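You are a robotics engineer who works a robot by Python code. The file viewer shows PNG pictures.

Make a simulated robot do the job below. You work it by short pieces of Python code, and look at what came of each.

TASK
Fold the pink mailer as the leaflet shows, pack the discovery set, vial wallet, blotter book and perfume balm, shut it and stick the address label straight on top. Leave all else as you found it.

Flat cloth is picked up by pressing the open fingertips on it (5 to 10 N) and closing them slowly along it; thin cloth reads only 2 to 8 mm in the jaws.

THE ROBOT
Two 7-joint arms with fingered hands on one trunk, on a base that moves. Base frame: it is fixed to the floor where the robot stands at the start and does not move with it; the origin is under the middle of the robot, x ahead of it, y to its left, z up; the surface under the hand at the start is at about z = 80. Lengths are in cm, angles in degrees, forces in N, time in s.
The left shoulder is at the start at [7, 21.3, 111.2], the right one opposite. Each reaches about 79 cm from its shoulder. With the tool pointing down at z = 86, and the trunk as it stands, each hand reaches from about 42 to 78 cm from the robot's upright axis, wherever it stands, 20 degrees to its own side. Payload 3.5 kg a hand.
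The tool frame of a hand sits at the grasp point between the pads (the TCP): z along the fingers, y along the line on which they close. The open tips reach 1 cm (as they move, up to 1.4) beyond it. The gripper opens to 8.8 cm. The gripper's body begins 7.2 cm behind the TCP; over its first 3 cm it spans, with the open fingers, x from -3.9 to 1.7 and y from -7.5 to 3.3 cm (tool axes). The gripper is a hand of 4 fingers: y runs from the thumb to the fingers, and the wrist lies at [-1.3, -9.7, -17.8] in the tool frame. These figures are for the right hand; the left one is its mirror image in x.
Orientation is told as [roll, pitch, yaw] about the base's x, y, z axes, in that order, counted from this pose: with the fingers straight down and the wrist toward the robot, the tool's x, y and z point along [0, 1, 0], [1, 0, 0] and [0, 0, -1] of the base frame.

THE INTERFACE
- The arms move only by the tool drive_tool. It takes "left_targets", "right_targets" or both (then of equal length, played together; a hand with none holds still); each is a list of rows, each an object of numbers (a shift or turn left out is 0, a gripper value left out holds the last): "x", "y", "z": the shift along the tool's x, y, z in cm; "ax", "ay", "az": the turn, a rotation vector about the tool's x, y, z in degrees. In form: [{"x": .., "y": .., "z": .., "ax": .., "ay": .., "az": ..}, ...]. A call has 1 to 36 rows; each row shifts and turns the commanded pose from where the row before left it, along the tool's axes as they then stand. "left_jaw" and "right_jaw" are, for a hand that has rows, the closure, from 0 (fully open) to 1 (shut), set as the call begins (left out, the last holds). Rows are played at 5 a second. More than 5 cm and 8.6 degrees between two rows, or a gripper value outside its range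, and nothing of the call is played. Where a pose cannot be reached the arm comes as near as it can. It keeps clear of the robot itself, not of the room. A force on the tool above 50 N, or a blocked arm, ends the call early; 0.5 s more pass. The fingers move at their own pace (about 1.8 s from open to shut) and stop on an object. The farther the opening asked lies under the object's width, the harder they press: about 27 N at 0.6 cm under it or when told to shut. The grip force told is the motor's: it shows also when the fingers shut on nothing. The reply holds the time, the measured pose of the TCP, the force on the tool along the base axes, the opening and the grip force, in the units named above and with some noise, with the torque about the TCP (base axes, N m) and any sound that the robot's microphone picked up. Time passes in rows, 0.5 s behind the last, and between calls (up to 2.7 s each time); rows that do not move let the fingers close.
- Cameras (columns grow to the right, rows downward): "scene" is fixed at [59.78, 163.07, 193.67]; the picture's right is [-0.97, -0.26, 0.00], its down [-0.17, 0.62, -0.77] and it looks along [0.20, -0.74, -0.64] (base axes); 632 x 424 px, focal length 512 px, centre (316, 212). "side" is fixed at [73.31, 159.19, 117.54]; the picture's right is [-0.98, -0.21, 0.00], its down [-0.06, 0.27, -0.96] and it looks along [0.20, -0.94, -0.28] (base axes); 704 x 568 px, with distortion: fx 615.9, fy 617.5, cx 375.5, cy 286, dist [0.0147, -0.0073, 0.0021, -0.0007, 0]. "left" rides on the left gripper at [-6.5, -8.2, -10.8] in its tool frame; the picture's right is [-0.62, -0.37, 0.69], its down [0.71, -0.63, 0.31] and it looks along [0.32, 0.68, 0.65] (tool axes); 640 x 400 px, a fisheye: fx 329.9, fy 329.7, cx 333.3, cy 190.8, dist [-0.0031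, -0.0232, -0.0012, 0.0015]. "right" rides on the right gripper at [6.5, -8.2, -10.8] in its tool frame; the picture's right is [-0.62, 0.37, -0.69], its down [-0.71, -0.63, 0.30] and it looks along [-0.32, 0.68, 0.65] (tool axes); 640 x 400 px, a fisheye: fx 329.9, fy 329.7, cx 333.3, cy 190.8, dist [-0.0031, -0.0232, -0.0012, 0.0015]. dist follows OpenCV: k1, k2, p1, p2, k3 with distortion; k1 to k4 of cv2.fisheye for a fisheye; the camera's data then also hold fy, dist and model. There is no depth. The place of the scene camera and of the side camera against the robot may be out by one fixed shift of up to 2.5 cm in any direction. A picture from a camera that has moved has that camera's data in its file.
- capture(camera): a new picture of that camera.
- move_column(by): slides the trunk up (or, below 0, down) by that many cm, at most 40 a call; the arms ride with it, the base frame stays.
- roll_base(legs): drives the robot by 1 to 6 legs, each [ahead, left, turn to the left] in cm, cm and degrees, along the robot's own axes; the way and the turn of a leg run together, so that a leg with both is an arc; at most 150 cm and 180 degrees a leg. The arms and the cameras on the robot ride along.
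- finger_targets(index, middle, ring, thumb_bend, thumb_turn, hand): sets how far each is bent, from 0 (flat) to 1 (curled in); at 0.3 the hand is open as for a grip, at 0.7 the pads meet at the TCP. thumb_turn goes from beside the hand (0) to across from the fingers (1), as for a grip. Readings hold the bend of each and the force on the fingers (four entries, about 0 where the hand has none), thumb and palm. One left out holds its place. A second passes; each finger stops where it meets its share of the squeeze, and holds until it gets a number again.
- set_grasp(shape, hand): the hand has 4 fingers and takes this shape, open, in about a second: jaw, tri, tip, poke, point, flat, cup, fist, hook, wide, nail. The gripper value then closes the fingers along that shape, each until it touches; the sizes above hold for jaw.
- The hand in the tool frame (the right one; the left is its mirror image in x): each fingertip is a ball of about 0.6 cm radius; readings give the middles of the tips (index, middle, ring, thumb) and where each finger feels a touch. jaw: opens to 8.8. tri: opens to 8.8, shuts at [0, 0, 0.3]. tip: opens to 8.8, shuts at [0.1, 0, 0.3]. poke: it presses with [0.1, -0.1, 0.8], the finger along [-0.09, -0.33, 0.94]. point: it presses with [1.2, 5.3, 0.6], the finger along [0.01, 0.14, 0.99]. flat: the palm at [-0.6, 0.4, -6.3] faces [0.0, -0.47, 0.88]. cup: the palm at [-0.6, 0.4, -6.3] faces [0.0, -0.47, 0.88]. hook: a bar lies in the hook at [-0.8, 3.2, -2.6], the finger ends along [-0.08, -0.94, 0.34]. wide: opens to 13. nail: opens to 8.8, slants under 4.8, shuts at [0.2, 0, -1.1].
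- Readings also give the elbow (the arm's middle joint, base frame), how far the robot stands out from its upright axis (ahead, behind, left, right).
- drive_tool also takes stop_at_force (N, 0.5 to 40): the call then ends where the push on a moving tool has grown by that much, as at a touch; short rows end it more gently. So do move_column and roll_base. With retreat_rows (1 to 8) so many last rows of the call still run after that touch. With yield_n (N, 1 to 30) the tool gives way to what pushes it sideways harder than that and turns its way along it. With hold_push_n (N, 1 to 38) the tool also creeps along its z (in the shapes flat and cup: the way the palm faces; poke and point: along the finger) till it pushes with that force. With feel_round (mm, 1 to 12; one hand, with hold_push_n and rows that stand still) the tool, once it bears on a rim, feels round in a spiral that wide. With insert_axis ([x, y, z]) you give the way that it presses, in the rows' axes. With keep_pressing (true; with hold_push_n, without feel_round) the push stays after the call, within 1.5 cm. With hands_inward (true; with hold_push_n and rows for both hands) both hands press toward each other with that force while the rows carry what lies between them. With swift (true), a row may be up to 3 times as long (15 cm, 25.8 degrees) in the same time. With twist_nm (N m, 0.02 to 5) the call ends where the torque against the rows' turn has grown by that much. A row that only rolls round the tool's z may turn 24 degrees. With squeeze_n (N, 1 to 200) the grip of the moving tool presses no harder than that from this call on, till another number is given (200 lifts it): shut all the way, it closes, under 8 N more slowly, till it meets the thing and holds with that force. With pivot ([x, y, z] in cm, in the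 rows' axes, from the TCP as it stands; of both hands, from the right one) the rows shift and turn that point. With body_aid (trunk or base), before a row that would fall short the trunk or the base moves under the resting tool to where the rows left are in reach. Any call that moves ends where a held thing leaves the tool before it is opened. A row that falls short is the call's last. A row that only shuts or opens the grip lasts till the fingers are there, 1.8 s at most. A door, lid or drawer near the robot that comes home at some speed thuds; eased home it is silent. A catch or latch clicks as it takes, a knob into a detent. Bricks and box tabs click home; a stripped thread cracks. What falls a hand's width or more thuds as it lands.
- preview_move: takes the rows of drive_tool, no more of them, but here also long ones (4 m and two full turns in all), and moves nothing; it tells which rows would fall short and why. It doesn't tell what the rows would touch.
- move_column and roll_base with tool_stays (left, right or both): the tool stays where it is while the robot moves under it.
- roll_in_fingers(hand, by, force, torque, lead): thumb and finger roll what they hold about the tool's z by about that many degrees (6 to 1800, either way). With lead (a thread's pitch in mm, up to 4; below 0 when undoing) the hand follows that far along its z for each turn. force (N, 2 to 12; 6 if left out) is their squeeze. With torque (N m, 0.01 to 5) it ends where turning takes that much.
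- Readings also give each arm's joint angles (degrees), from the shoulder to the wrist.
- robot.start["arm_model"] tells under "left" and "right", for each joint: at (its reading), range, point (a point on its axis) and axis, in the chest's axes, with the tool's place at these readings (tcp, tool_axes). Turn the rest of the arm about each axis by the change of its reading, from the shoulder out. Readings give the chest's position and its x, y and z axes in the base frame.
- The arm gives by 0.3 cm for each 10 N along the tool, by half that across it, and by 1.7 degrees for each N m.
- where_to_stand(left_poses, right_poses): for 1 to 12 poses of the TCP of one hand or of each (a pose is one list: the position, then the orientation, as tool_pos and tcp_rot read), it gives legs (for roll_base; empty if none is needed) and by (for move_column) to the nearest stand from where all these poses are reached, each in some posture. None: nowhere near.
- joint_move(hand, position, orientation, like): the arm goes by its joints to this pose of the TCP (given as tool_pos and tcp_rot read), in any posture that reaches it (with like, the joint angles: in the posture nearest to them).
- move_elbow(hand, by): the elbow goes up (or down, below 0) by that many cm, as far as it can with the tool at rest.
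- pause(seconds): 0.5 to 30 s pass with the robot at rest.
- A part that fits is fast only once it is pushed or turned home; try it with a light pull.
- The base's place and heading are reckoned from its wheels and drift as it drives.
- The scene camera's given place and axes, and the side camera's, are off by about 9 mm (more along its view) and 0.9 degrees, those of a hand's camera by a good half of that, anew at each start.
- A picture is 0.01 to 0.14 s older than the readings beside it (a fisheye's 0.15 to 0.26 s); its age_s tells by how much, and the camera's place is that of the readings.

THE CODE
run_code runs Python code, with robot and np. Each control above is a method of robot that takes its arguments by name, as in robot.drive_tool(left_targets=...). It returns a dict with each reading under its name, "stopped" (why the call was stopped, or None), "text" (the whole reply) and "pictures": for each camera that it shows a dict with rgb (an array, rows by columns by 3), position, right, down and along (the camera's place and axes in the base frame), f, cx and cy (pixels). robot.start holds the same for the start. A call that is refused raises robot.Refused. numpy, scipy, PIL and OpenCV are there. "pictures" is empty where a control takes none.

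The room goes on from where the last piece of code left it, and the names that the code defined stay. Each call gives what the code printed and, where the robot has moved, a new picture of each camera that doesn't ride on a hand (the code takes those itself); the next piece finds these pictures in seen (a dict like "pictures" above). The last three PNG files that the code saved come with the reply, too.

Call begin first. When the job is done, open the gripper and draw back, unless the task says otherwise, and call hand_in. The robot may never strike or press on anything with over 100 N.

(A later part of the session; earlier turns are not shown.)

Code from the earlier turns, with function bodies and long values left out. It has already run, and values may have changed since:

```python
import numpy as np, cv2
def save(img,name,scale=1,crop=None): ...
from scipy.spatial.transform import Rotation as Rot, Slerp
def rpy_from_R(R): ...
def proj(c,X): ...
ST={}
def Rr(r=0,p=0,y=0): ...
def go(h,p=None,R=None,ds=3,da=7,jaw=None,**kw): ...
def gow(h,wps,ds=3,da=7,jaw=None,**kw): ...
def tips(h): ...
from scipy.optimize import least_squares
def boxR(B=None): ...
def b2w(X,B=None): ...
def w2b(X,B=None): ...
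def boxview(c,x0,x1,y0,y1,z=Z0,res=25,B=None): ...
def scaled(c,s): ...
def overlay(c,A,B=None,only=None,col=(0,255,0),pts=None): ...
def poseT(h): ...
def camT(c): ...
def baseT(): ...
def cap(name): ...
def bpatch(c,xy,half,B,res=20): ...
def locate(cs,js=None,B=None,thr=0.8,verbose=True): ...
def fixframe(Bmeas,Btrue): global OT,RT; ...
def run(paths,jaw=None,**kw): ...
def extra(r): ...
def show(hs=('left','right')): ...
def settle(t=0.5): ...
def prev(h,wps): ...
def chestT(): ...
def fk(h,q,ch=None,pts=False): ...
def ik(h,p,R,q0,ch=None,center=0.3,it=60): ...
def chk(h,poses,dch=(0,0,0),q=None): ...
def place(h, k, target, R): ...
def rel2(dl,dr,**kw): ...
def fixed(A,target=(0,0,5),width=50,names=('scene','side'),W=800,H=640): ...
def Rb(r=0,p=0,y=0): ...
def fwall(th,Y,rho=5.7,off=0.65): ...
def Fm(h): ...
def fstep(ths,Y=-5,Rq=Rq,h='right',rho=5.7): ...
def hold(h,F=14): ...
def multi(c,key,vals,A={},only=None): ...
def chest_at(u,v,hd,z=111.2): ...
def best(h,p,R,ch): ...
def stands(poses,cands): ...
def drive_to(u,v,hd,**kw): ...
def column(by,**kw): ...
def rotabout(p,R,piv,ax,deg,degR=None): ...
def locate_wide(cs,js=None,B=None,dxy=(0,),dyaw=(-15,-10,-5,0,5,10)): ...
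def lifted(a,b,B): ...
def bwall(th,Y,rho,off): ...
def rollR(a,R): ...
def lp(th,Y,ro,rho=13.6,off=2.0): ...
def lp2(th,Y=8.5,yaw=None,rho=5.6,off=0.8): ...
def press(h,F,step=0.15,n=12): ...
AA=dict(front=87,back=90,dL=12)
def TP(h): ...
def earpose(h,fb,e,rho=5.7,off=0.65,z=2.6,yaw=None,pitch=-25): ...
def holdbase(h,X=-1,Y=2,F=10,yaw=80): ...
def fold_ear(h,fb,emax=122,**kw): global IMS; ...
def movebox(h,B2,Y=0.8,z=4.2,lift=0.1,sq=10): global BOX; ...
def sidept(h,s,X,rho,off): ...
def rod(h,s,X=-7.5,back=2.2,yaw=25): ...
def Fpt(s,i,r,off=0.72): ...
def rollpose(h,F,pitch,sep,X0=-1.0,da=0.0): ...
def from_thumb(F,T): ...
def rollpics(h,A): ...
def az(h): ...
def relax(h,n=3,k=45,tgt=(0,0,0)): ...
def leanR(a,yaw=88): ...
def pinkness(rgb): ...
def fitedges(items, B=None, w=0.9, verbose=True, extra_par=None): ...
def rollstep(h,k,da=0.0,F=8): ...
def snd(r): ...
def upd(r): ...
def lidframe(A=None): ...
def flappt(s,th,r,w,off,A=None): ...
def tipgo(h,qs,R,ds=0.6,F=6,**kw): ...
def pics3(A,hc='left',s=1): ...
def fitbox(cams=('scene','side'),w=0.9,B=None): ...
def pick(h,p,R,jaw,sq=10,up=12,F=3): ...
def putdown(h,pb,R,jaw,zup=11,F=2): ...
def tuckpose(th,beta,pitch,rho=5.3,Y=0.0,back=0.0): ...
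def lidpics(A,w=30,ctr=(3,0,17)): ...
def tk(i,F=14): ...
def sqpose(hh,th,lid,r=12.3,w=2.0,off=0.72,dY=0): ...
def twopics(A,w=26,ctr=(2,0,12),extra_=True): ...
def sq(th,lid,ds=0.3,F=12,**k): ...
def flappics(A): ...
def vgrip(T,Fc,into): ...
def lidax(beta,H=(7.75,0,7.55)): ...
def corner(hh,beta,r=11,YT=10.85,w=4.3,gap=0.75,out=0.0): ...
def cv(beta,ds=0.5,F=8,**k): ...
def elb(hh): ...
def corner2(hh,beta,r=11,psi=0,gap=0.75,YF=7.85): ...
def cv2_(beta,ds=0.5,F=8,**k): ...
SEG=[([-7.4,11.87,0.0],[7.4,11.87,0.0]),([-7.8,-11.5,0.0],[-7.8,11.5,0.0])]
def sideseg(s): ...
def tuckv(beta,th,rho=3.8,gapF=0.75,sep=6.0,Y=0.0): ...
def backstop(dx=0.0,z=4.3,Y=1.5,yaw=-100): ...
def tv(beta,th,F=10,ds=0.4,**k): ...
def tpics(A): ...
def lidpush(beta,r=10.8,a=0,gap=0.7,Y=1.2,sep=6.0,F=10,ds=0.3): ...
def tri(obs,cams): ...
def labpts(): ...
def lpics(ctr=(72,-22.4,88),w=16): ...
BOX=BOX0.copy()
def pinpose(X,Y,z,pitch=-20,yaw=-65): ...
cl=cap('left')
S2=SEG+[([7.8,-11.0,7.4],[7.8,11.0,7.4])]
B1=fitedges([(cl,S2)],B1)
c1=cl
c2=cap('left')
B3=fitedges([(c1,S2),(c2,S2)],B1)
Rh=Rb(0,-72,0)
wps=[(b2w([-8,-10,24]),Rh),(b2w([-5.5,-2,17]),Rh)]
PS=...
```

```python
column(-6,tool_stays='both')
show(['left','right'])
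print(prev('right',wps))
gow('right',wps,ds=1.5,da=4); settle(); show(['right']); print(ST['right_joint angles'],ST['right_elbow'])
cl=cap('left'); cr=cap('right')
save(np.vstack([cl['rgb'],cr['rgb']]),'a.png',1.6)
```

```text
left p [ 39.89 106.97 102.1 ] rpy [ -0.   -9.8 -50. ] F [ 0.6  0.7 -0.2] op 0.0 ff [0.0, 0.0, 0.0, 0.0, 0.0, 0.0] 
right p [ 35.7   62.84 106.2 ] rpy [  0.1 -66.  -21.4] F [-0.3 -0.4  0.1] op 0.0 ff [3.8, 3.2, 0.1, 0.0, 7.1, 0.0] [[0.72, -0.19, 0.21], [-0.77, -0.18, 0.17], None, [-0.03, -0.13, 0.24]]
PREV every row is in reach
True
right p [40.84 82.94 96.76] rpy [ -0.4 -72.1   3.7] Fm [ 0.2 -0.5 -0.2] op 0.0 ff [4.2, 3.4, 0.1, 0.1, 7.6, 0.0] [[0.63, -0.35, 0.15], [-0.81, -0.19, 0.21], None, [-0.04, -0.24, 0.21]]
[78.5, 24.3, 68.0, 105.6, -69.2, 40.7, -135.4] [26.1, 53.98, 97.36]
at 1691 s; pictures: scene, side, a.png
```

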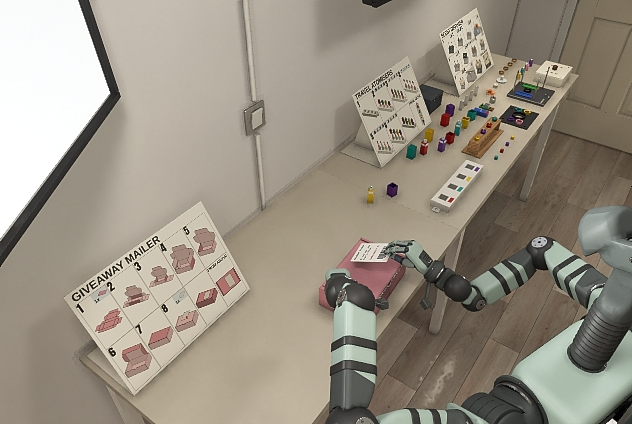

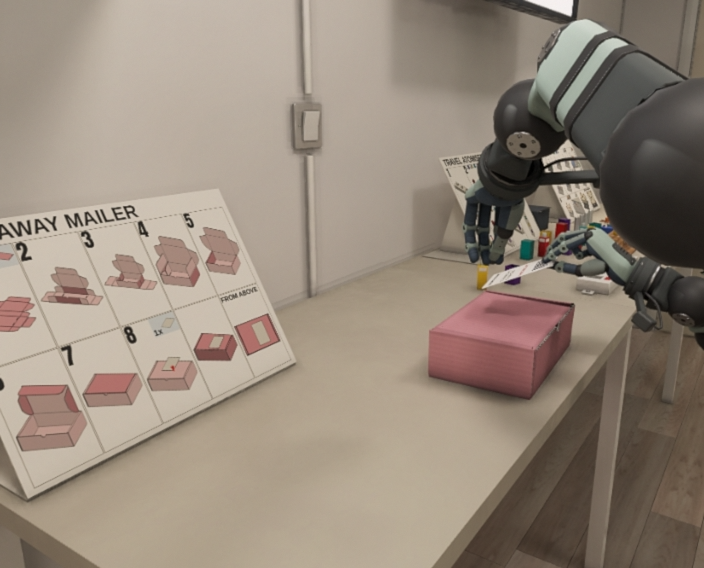

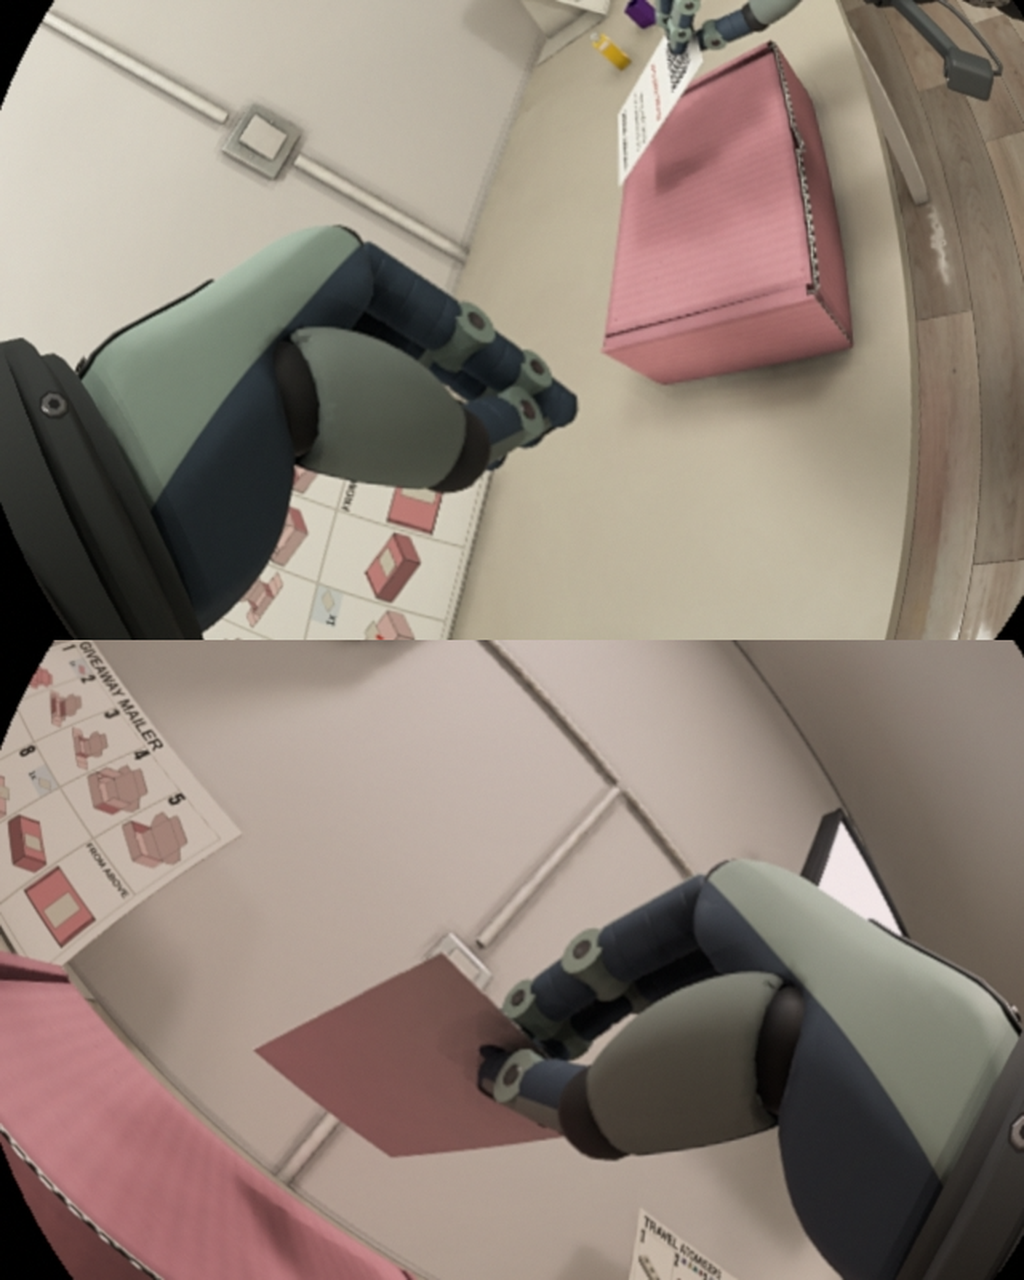

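```python
LW,LL=7.67,11.33
def labpts(x):
    R=Rot.from_euler('xyz',x[3:6],degrees=True).as_matrix()
    C=np.array([[-LL/2,LW/2,0],[LL/2,LW/2,0],[LL/2,-LW/2,0],[-LL/2,-LW/2,0]])  # nl, fl, fr, nr (box frame)
    return C@R.T+x[:3]
def labcorner(obs,x0):
    def f(x):
        P=b2w(labpts(x)); return np.concatenate([(proj(c,P[k])[0]-np.array(uv)) for c,k,uv in obs])
    s=least_squares(f,x0); return s.x,np.abs(s.fun).max()
def drawlab(c,x,col=(0,255,0)):
    im=np.ascontiguousarray(c['rgb']).copy(); Q=b2w(labpts(x)); Q=np.vstack([Q,Q[:1]])
    for i in range(4):
        for q in proj(c,np.linspace(Q[i],Q[i+1],7)): cv2.circle(im,tuple((q*16).astype(int).tolist()),14,col,-1,cv2.LINE_AA,4)
    return im
go('left',[42,106,103],Rr(0,-10,-68)); settle()
cl=cap('left'); cr=cap('right')
x0=np.array([-1.5,-2,15,0,26,0.])
xl,e=labcorner([(cr,0,(276.9,195.6)),(cr,1,(159.4,256.3)),(cr,2,(245,323))],x0); print(xl,e)
save(np.vstack([drawlab(cl,xl),drawlab(cr,xl)]),'a.png',1.6)
```

```text
[-1.03 -1.83 14.71 -2.64 25.56  4.15] 1.9895196601282805e-13
at 1692 s; pictures: scene, side, a.png
```

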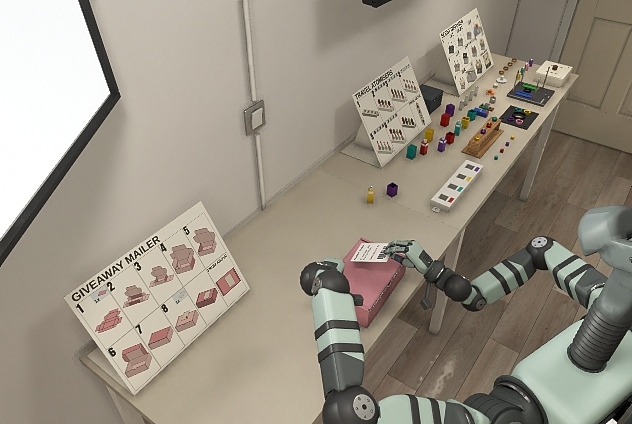

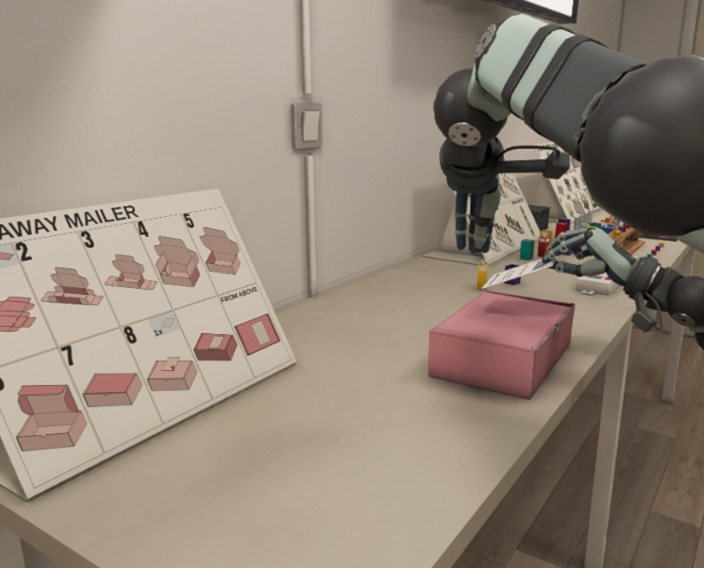

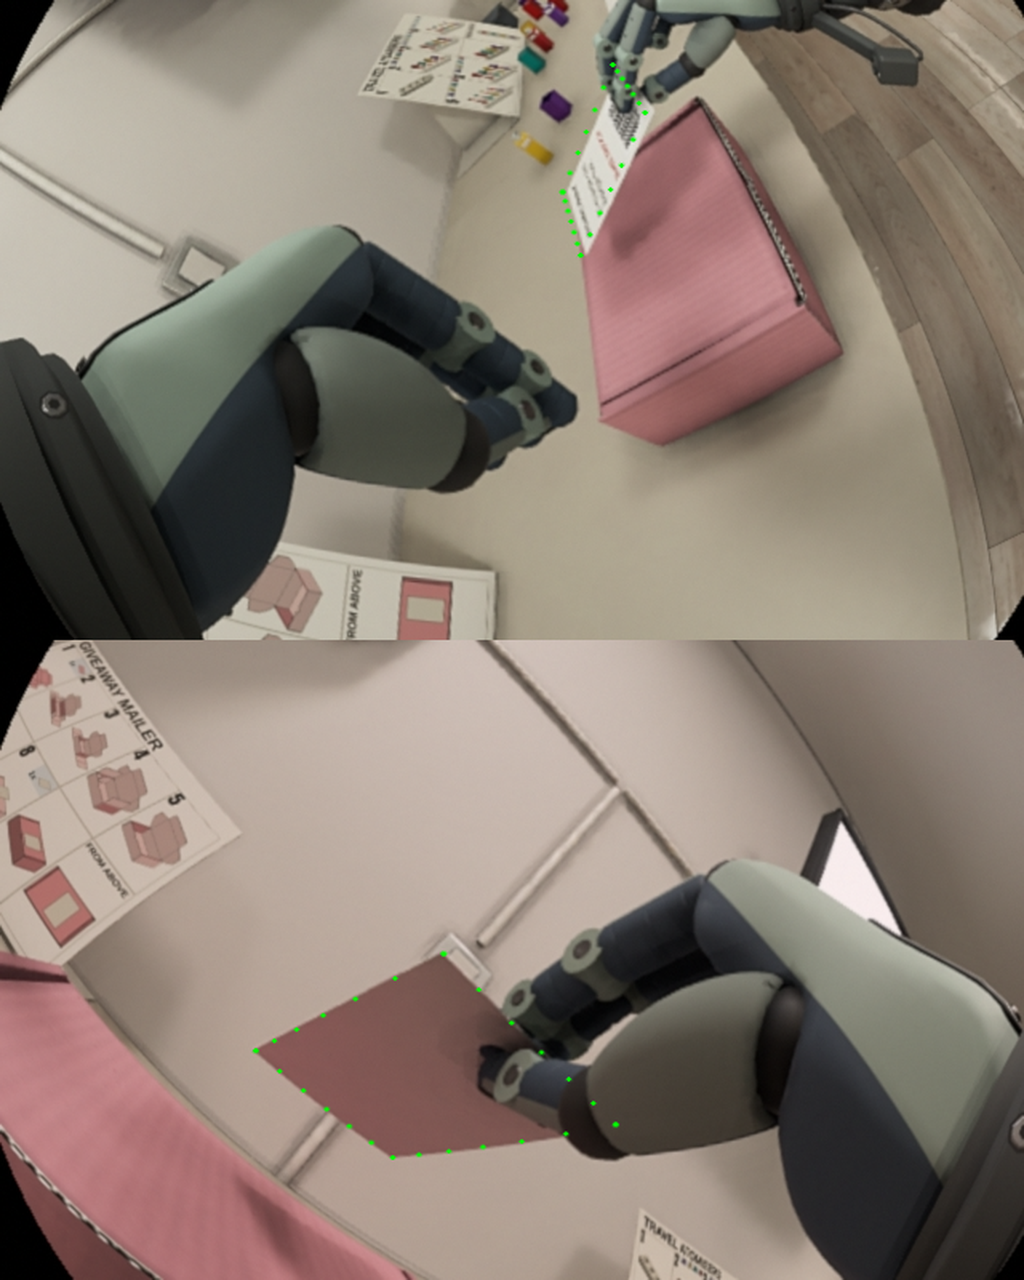

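```python
def fitlab(items,x,w=0.5,flat=None,verbose=True,wt=None):
    # items: (cam, B, [(edge idx,t0,t1)])
    x=np.array(x,float)
    IM=[cv2.GaussianBlur(c['rgb'].astype(np.float32),(0,0),0.7) for c,_,_ in items]
    for it in range(5):
        ob=[];Q=labpts(x)
        for k,(c,B,eds) in enumerate(items):
            for e,t0,t1 in eds:
                P0,P1=Q[e],Q[(e+1)%4]
                for t in np.linspace(t0,t1,max(3,int((t1-t0)*np.linalg.norm(P1-P0)/0.5))):
                    X=P0+(P1-P0)*t; a,b=proj(c,b2w([X,X+(P1-P0)*0.02],B)); n=np.array([a[1]-b[1],b[0]-a[0]]); n/=np.linalg.norm(n)
                    ctr=proj(c,b2w(x[:3],B))[0]
                    if n@(a-ctr)<0: n=-n
                    sc=c['f']/np.linalg.norm(b2w(X,B)-c['position']); ww=max(2.0,w*sc/(1+it*0.4)); s=np.linspace(-ww,ww,41)
                    uv=(a+s[:,None]*n).astype(np.float32)
                    if uv.min()<2 or uv[:,0].max()>c['rgb'].shape[1]-3 or uv[:,1].max()>c['rgb'].shape[0]-3: continue
                    v=cv2.remap(IM[k],uv[None,:,0],uv[None,:,1],cv2.INTER_LINEAR)[0]
                    g=np.linalg.norm(np.gradient(v,axis=0),axis=1)
                    if np.linalg.norm(v[0]-v[-1])<15: continue
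                    g=np.where(g>0.6*g.max(),g,0); ob.append((k,e,t,a+n*(g@s/g.sum()),n,sc))
        xx=x.copy()
        def f(y):
            Q=labpts(y); out=[]
            for k,(c,B,_) in enumerate(items):
                o=[q for q in ob if q[0]==k]
                if o: out.append(((proj(c,b2w([Q[q[1]]+(Q[(q[1]+1)%4]-Q[q[1]])*q[2] for q in o],B))-np.array([q[3] for q in o]))*np.array([q[4] for q in o])).sum(1)/np.array([q[5] for q in o])*(1 if wt is None else wt[k]))
            pr=(y-xx)*0.005
            if flat is not None: pr=np.r_[pr,(y[2]-flat)*10,y[3]*10,y[4]*10]
            return np.r_[np.concatenate(out),pr]
        s_=least_squares(f,x,loss='cauchy',f_scale=0.08); x=s_.x
    if verbose: print('lab',x.round(2),'n',len(ob),'med',np.median(np.abs(s_.fun)).round(3)); 
    return x
Bl=fitedges([(cl,SEG+[([7.8,1,7.4],[7.8,11.0,7.4])])],BOX)
ER=[(0,0.05,0.95),(1,0.05,0.95),(2,0.05,0.7),(3,0.7,0.95)]
EL=[(0,0.1,0.95),(1,0.05,0.95),(2,0.05,0.7)]
xr=fitlab([(cr,BOX,ER)],xl)
xb=fitlab([(cr,BOX,ER),(cl,BOX,EL)],xl+[-0.2,0,0,0,0,0],w=0.7)
xll=fitlab([(cl,BOX,EL)],xb)
print(labpts(xr)); print(labpts(xb))
cs=cap('scene'); cd=cap('side')
def crop(c,x,im=None,pad=40,sc=5):
    im=c['rgb'] if im is None else im
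    uv=proj(c,b2w(labpts(x))); m=uv.mean(0); r=int(np.ptp(uv,axis=0).max()/2+pad/2)
    M=np.array([[480/(2*r),0,(r-m[0])*480/(2*r)],[0,480/(2*r),(r-m[1])*480/(2*r)]])
    o=cv2.warpAffine(im,M,(480,480),flags=cv2.INTER_CUBIC)
    Q=b2w(labpts(x)); Q=np.vstack([Q,Q[:1]])
    for i in range(4):
        for q in proj(c,np.linspace(Q[i],Q[i+1],5)):
            q=M[:,:2]@q+M[:,2]; cv2.circle(o,tuple((q*16).astype(int).tolist()),28,(0,255,0),-1,cv2.LINE_AA,4)
    return o
save(np.vstack([np.hstack([crop(cl,xb),crop(cr,xb)]),np.hstack([crop(cs,xb),crop(cd,xb)])]),'a.png',1)
```

```text
fit [46.58 85.21  2.87] n 46 med 0.025
lab [-1.26 -1.72 14.65 -2.77 25.23  4.19] n 50 med 0.006
lab [-1.6  -1.63 14.59 -3.27 24.66  4.11] n 96 med 0.023
lab [-3.88  2.26 17.32  2.79 22.62  9.32] n 46 med 0.009
[[-6.73  1.72 16.89]
 [ 3.49  2.47 12.06]
 [ 4.21 -5.16 12.4 ]
 [-6.01 -5.91 17.23]]
[[-7.1   1.81 16.76]
 [ 3.17  2.55 12.03]
 [ 3.9  -5.08 12.43]
 [-6.37 -5.81 17.16]]
at 1692 s; pictures: a.png
```

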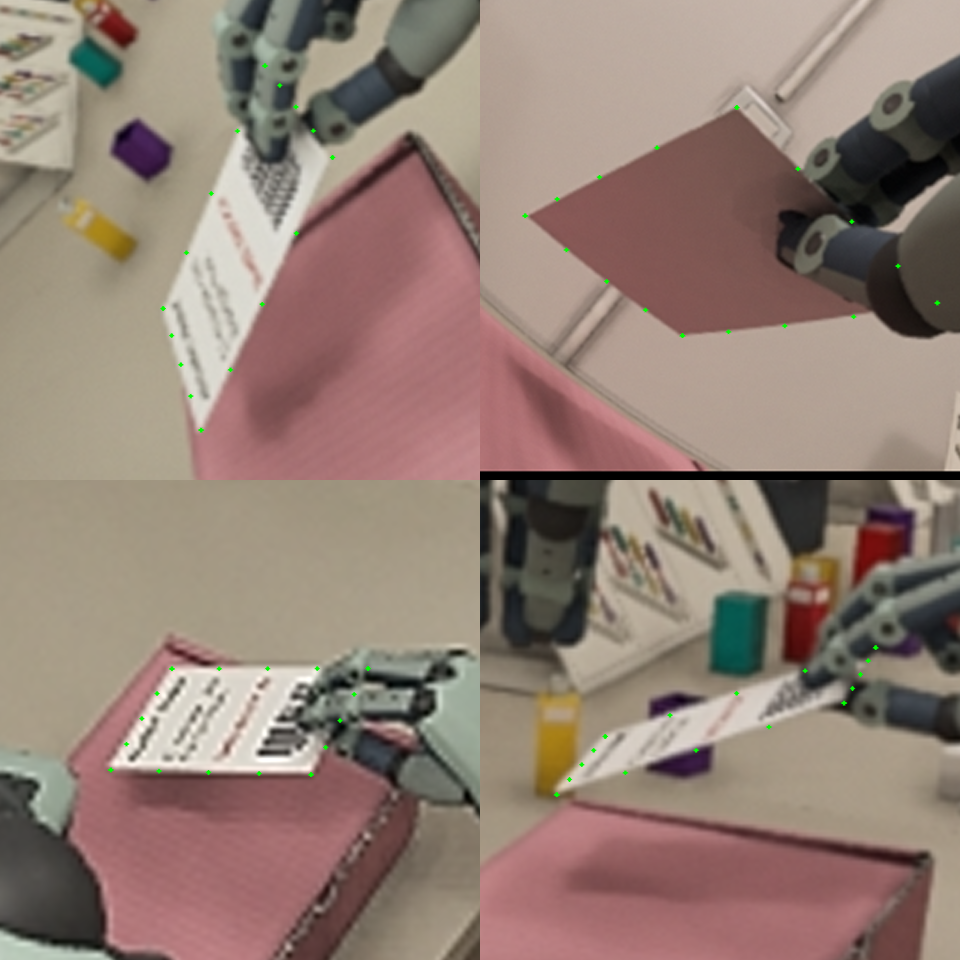

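```python
def labT(x): return b2w(x[:3]), boxR()@Rot.from_euler('xyz',x[3:6],degrees=True).as_matrix()
def setrel(x):
    global LREL
    p,R=poseT('right'); pl,Rl=labT(x); LREL=(R.T@(pl-p),R.T@Rl); print('rel',LREL[0],Rot.from_matrix(Rr(0,-90,0)@LREL[1]).as_euler('xyz',degrees=True))
def labnow():
    p,R=poseT('right'); return np.r_[w2b(p+R@LREL[0]),Rot.from_matrix(boxR().T@R@LREL[1]).as_euler('xyz',degrees=True)]
def labtarget(far,th,yaw=0,roll=0):
    Rl=Rot.from_euler('xyz',[roll,th,yaw],degrees=True).as_matrix(); c=np.array(far,float)-Rl@np.array([LL/2,0,0])
    R=boxR()@Rl@LREL[1].T; return b2w(c)-R@LREL[0],R
xm=(xb+xr)/2; setrel(xm)
pt,Rt=labtarget([5.65,-2,8.7],19); print(w2b(pt),rpy_from_R(Rt))
print(prev('right',[(pt,Rt)]))
upd(robot.set_grasp(shape='point',hand='left'))
gow('right',[(pt,Rt)],ds=1,da=3); settle(); show(['right'])
p,R=pinpose(3,8,17,-15,-62)
if prev('left',[(p,R)]): gow('left',[(p,R)],ds=2)
settle(); print(w2b(tips('left')))
cl=cap('left'); cr=cap('right'); cs=cap('scene'); cd=cap('side')
xn=labnow(); print(xn)
save(np.vstack([np.hstack([crop(cl,xn),crop(cr,xn)]),np.hstack([crop(cs,xn),crop(cd,xn)])]),'a.png',1)
save(overlay(cl,AA,BOX),'b.png',1.6)
```

```text
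rel [ 0.23 -0.82  4.41] [-4.21  7.08  3.9 ]
[-3.85 -1.95 12.27] [ 14.64 -77.4  -16.09]
PREV every row is in reach
True
right p [42.42 82.9  92.42] rpy [ 14.3 -77.3 -15.8] Fm [-0.1 -0.3 -0.2] op 0.0 ff [4.1, 3.5, 0.0, 0.0, 7.6, 0.0] [[0.62, -0.25, 0.19], [-0.83, -0.16, 0.26], None, [-0.07, -0.32, 0.23]]
PREV every row is in reach
[[ 3.19  7.97 17.04]
 [ 1.74 14.98 20.25]
 [ 2.79 15.97 20.67]
 [ 1.46 10.62 18.54]]
[ 0.35 -2.08 10.7  -0.1  19.03 -0.04]
at 1698 s; pictures: scene, side, a.png, b.png
```

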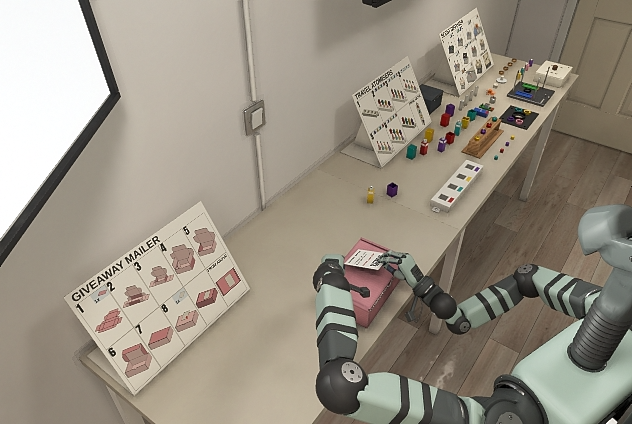

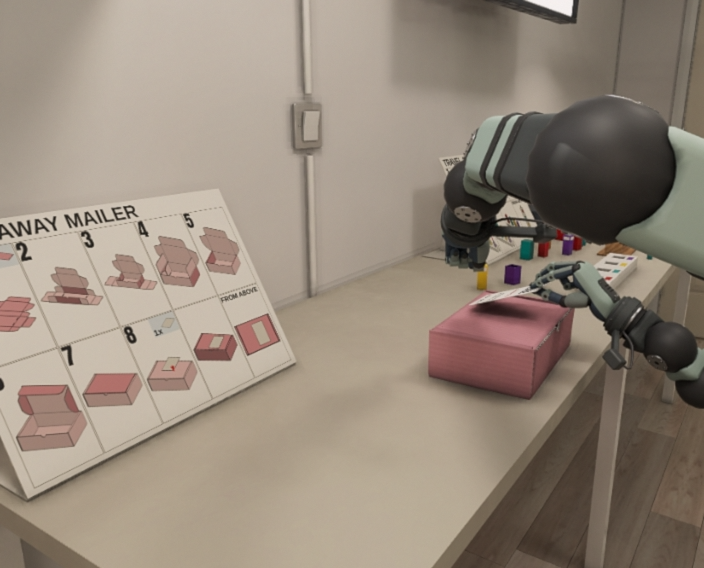

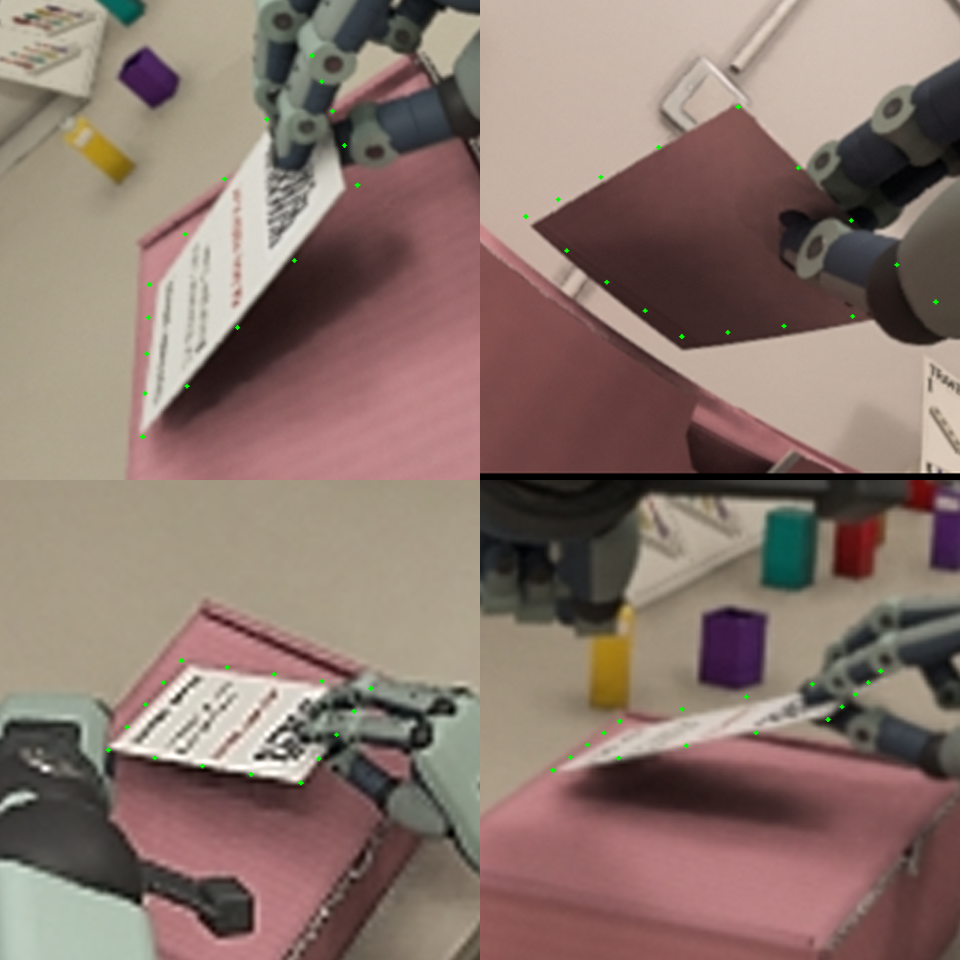

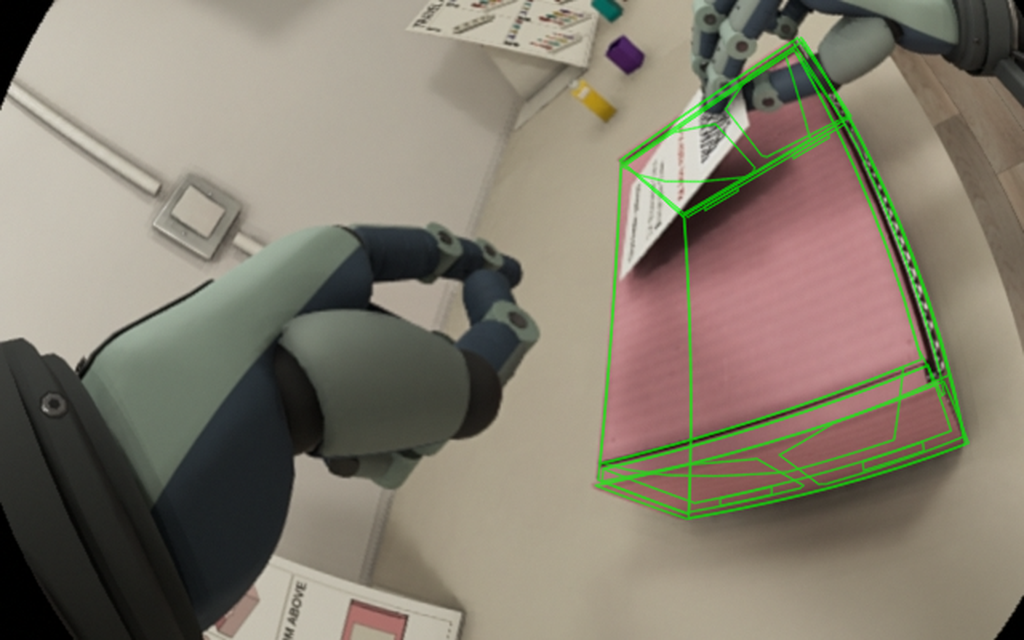

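```python
SB=SEG+[([7.8,3,7.4],[7.8,11.0,7.4]),([-7,-11.85,7.55],[-3,-11.85,7.55])][:1]+[([7.8,11.85,0.5],[7.8,11.85,7.2])]
Bl=fitedges([(cl,SB)],BOX)
Bs=fitedges([(cd,SEG+[([7.8,11.85,0.5],[7.8,11.85,7.2])])],BOX)
xr=fitlab([(cr,BOX,ER)],xn,w=0.7)
xb=fitlab([(cr,BOX,ER),(cl,BOX,EL)],xr,w=0.5)
ES=[(0,0.05,0.95),(1,0.05,0.95),(2,0.05,0.7)]
xa=fitlab([(cr,BOX,ER),(cl,BOX,EL),(cs,BOX,ES),(cd,BOX,ES)],xb,w=0.5)
print(labpts(xb)); print(labpts(xa))
save(np.vstack([np.hstack([crop(cl,xa),crop(cr,xa)]),np.hstack([crop(cs,xa),crop(cd,xa)])]),'a.png',1)
```

```text
fit [46.95 85.11  3.29] n 59 med 0.017
fit [46.13 85.    3.37] n 62 med 0.017
lab [ 0.45 -2.29 10.6   2.28 21.13 -1.42] n 50 med 0.006
lab [ 0.38 -2.25 10.55  1.94 20.6  -1.66] n 96 med 0.012
lab [ 0.24 -2.21 10.56  1.66 20.62 -1.7 ] n 186 med 0.039
[[-4.77  1.74 12.67]
 [ 5.83  1.43  8.68]
 [ 5.52 -6.23  8.44]
 [-5.08 -5.92 12.42]]
[[-4.91  1.78 12.66]
 [ 5.69  1.47  8.67]
 [ 5.39 -6.2   8.46]
 [-5.21 -5.88 12.45]]
at 1698 s; pictures: a.png
```

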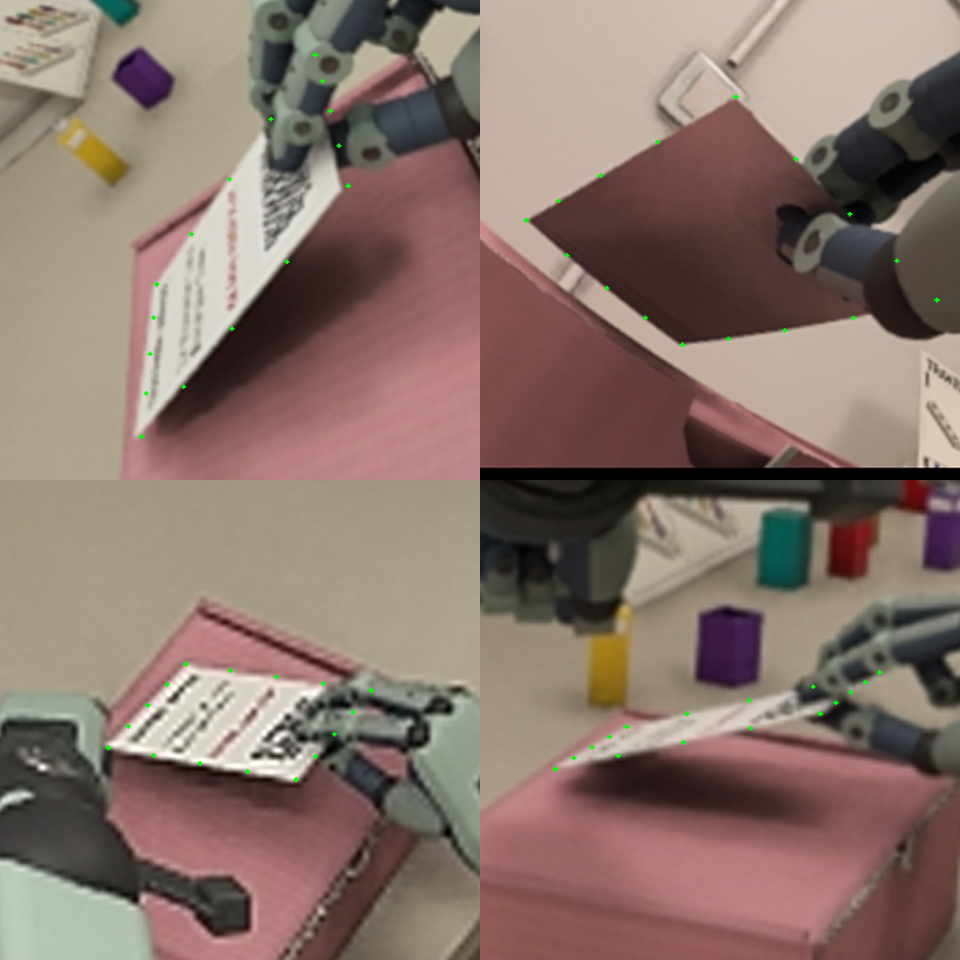

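```python
print(w2b(cl['position']))
save(np.vstack([boxview(cl,-10,10,-14,14,87.5,32),boxview(c1 if False else cs,-10,10,-14,14,87.5,32)]),'a.png',1)
```

```text
[-9.05 19.1  23.89]
at 1698 s; pictures: a.png
```

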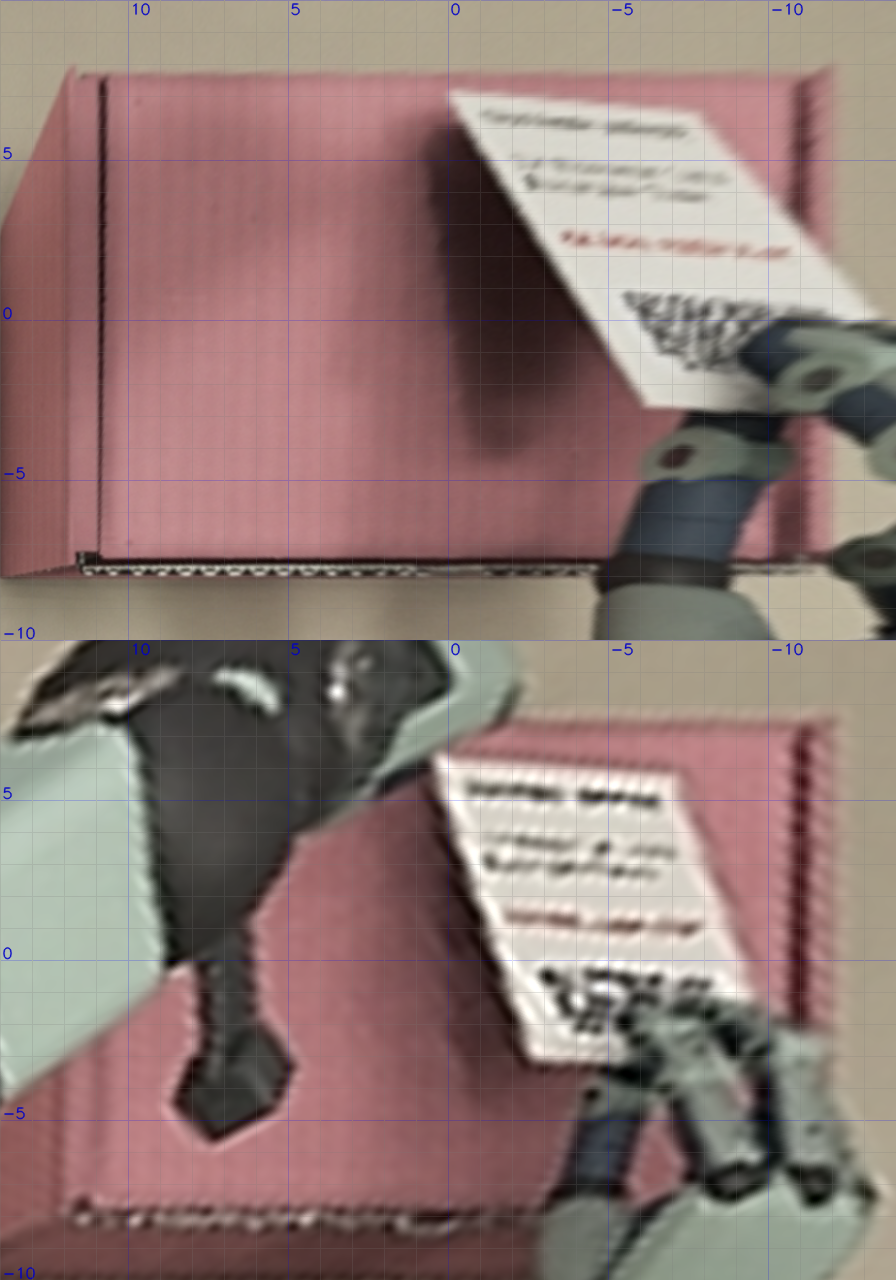

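```python
setrel((xa+xb)/2)
pt,Rt=labtarget([5.72,-2,7.9],20.6); print(w2b(pt),rpy_from_R(Rt))
gow('right',[(pt,Rt)],ds=0.4,da=1.5); settle(1.0); show(['right'])
cl=cap('left'); cr=cap('right'); cs=cap('scene'); cd=cap('side')
xn=labnow(); print(xn)
xr=fitlab([(cr,BOX,ER)],xn,w=0.6)
xb=fitlab([(cr,BOX,ER),(cl,BOX,EL)],xr,w=0.5)
xa=fitlab([(cr,BOX,ER),(cl,BOX,EL),(cs,BOX,ES),(cd,BOX,ES)],xb,w=0.5)
print(labpts(xb))
save(np.vstack([np.hstack([crop(cl,xb),crop(cr,xb)]),np.hstack([crop(cs,xb),crop(cd,xb)])]),'a.png',1)
save(boxview(cl,-10,10,-14,14,87.5,32),'b.png',1)
```

```text
rel [ 0.07 -0.96  4.4 ] [-1.98  8.55  2.24]
[-3.69 -1.91 11.75] [  6.57 -77.8   -5.9 ]
right p [42.39 83.   91.62] rpy [  7.  -77.6  -6.6] Fm [ 0.  -0.3 -0.1] op 0.0 ff [4.2, 3.7, 0.1, 0.0, 7.9, 0.1] [[0.66, -0.19, 0.17], [-0.76, -0.17, 0.18], None, [0.0, -0.16, 0.17]]
[ 0.29 -2.03  9.75  0.13 20.78 -0.2 ]
lab [ 0.25 -1.89  9.78 -0.7  20.97 -0.09] n 30 med 0.003
lab [ 0.38 -1.93  9.82  0.23 20.81 -0.23] n 78 med 0.01
lab [ 0.11 -1.89  9.86 -0.09 20.74 -0.01] n 172 med 0.04
[[-4.9   1.92 11.84]
 [ 5.69  1.88  7.82]
 [ 5.65 -5.79  7.79]
 [-4.94 -5.75 11.82]]
at 1700 s; pictures: scene, side, a.png, b.png
```

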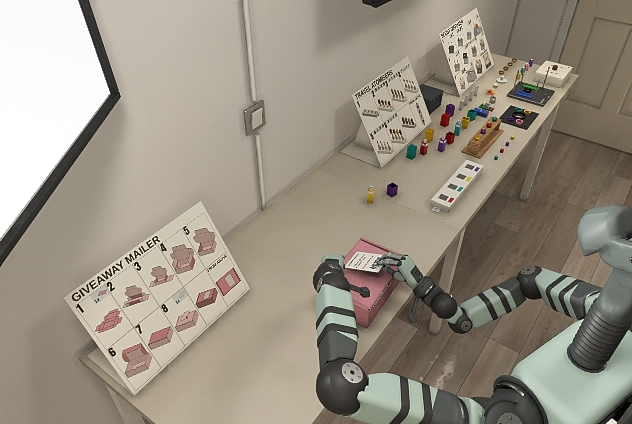

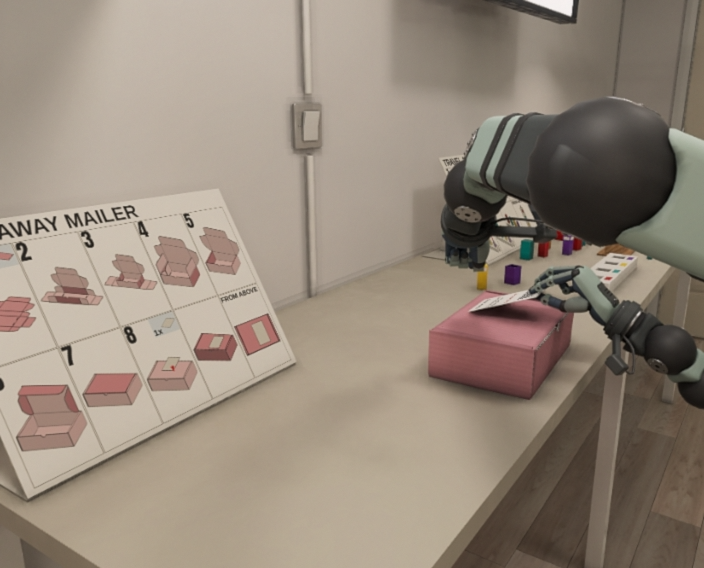

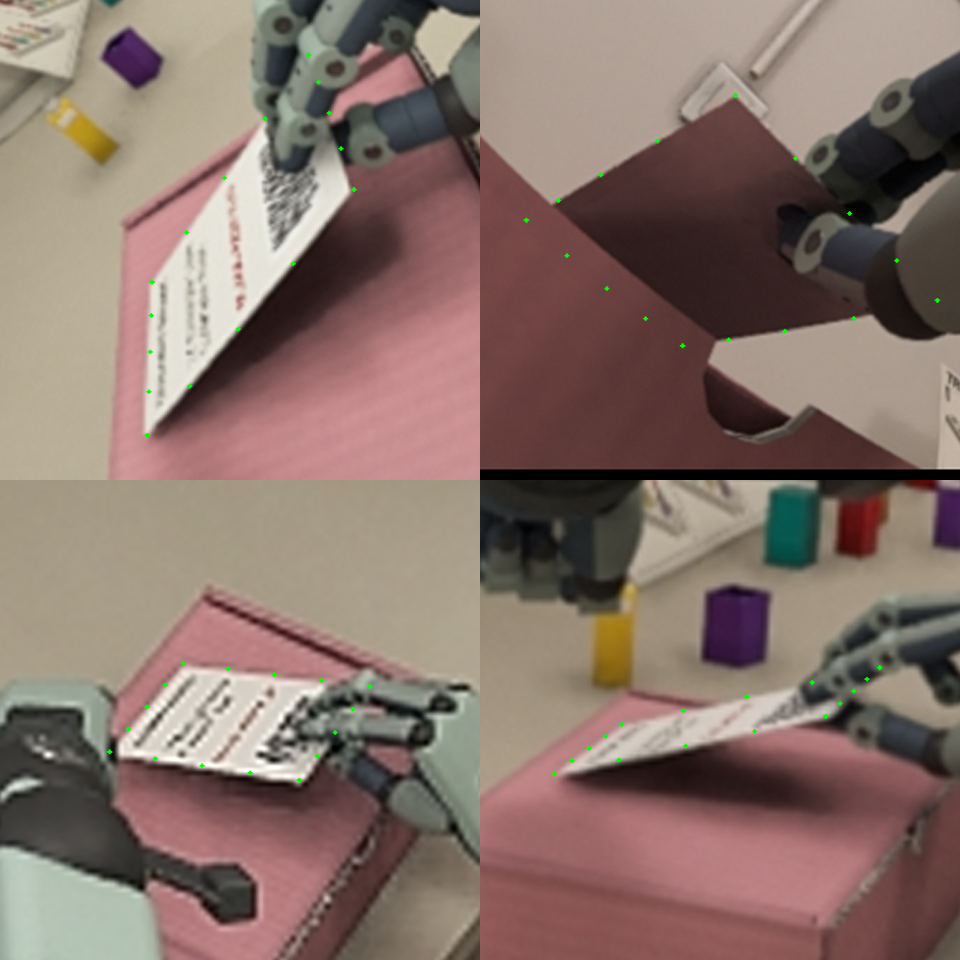

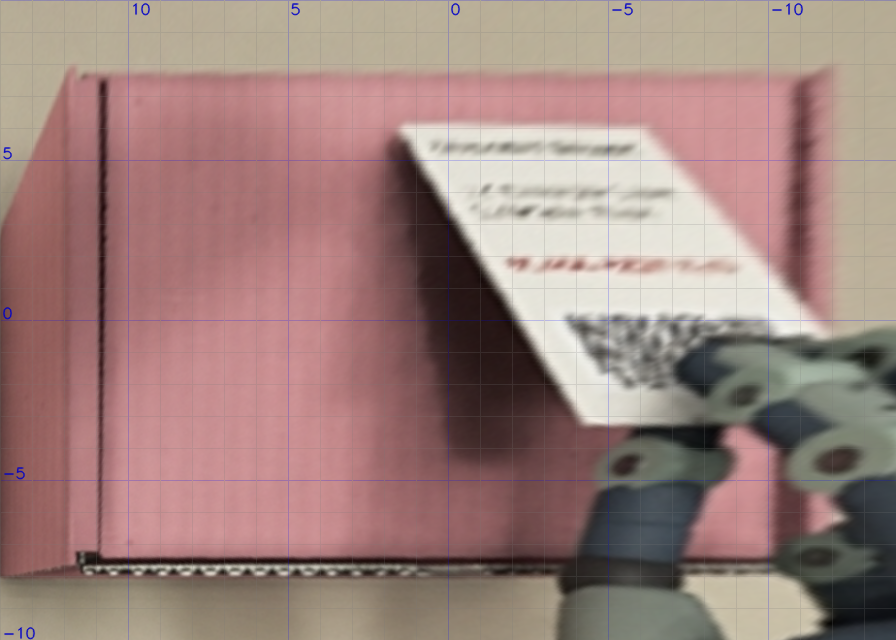

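```python
p,R=poseT('right')
gow('right',[(p+boxR()@np.array([-0.05,-0.05,-0.62]),R)],ds=0.15); settle(1.0); show(['right']); print(w2b(poseT('right')[0]))
cl=cap('left'); cr=cap('right'); cs=cap('scene'); cd=cap('side')
xn=labnow(); print(xn)
ER2=[(0,0.05,0.6),(2,0.4,0.7),(3,0.7,0.95)]
xb=fitlab([(cr,BOX,ER2),(cl,BOX,EL)],xn,w=0.5)
print(labpts(xb))
save(np.vstack([np.hstack([crop(cl,xb),crop(cr,xb)]),np.hstack([crop(cs,xb),crop(cd,xb)])]),'a.png',1)
save(boxview(cl,-10,10,-14,14,87.5,32),'b.png',1)
```

```text
right p [42.31 82.96 91.04] rpy [  7.  -77.7  -6.5] Fm [-0.2 -0.   0.1] op 0.0 ff [3.3, 3.9, 0.1, 0.0, 7.2, 0.0] [[0.58, -0.17, 0.33], [-0.75, -0.2, 0.25], None, [0.07, -0.28, 0.24]]
[-3.89 -1.96 11.04]
[ 0.21 -2.06  9.17  0.11 20.68 -0.11]
lab [ 0.5  -1.89  9.38  0.43 17.47  0.9 ] n 66 med 0.015
[[-4.96  1.86 11.11]
 [ 5.85  2.03  7.71]
 [ 5.95 -5.64  7.65]
 [-4.86 -5.8  11.05]]
at 1702 s; pictures: scene, side, a.png, b.png
```

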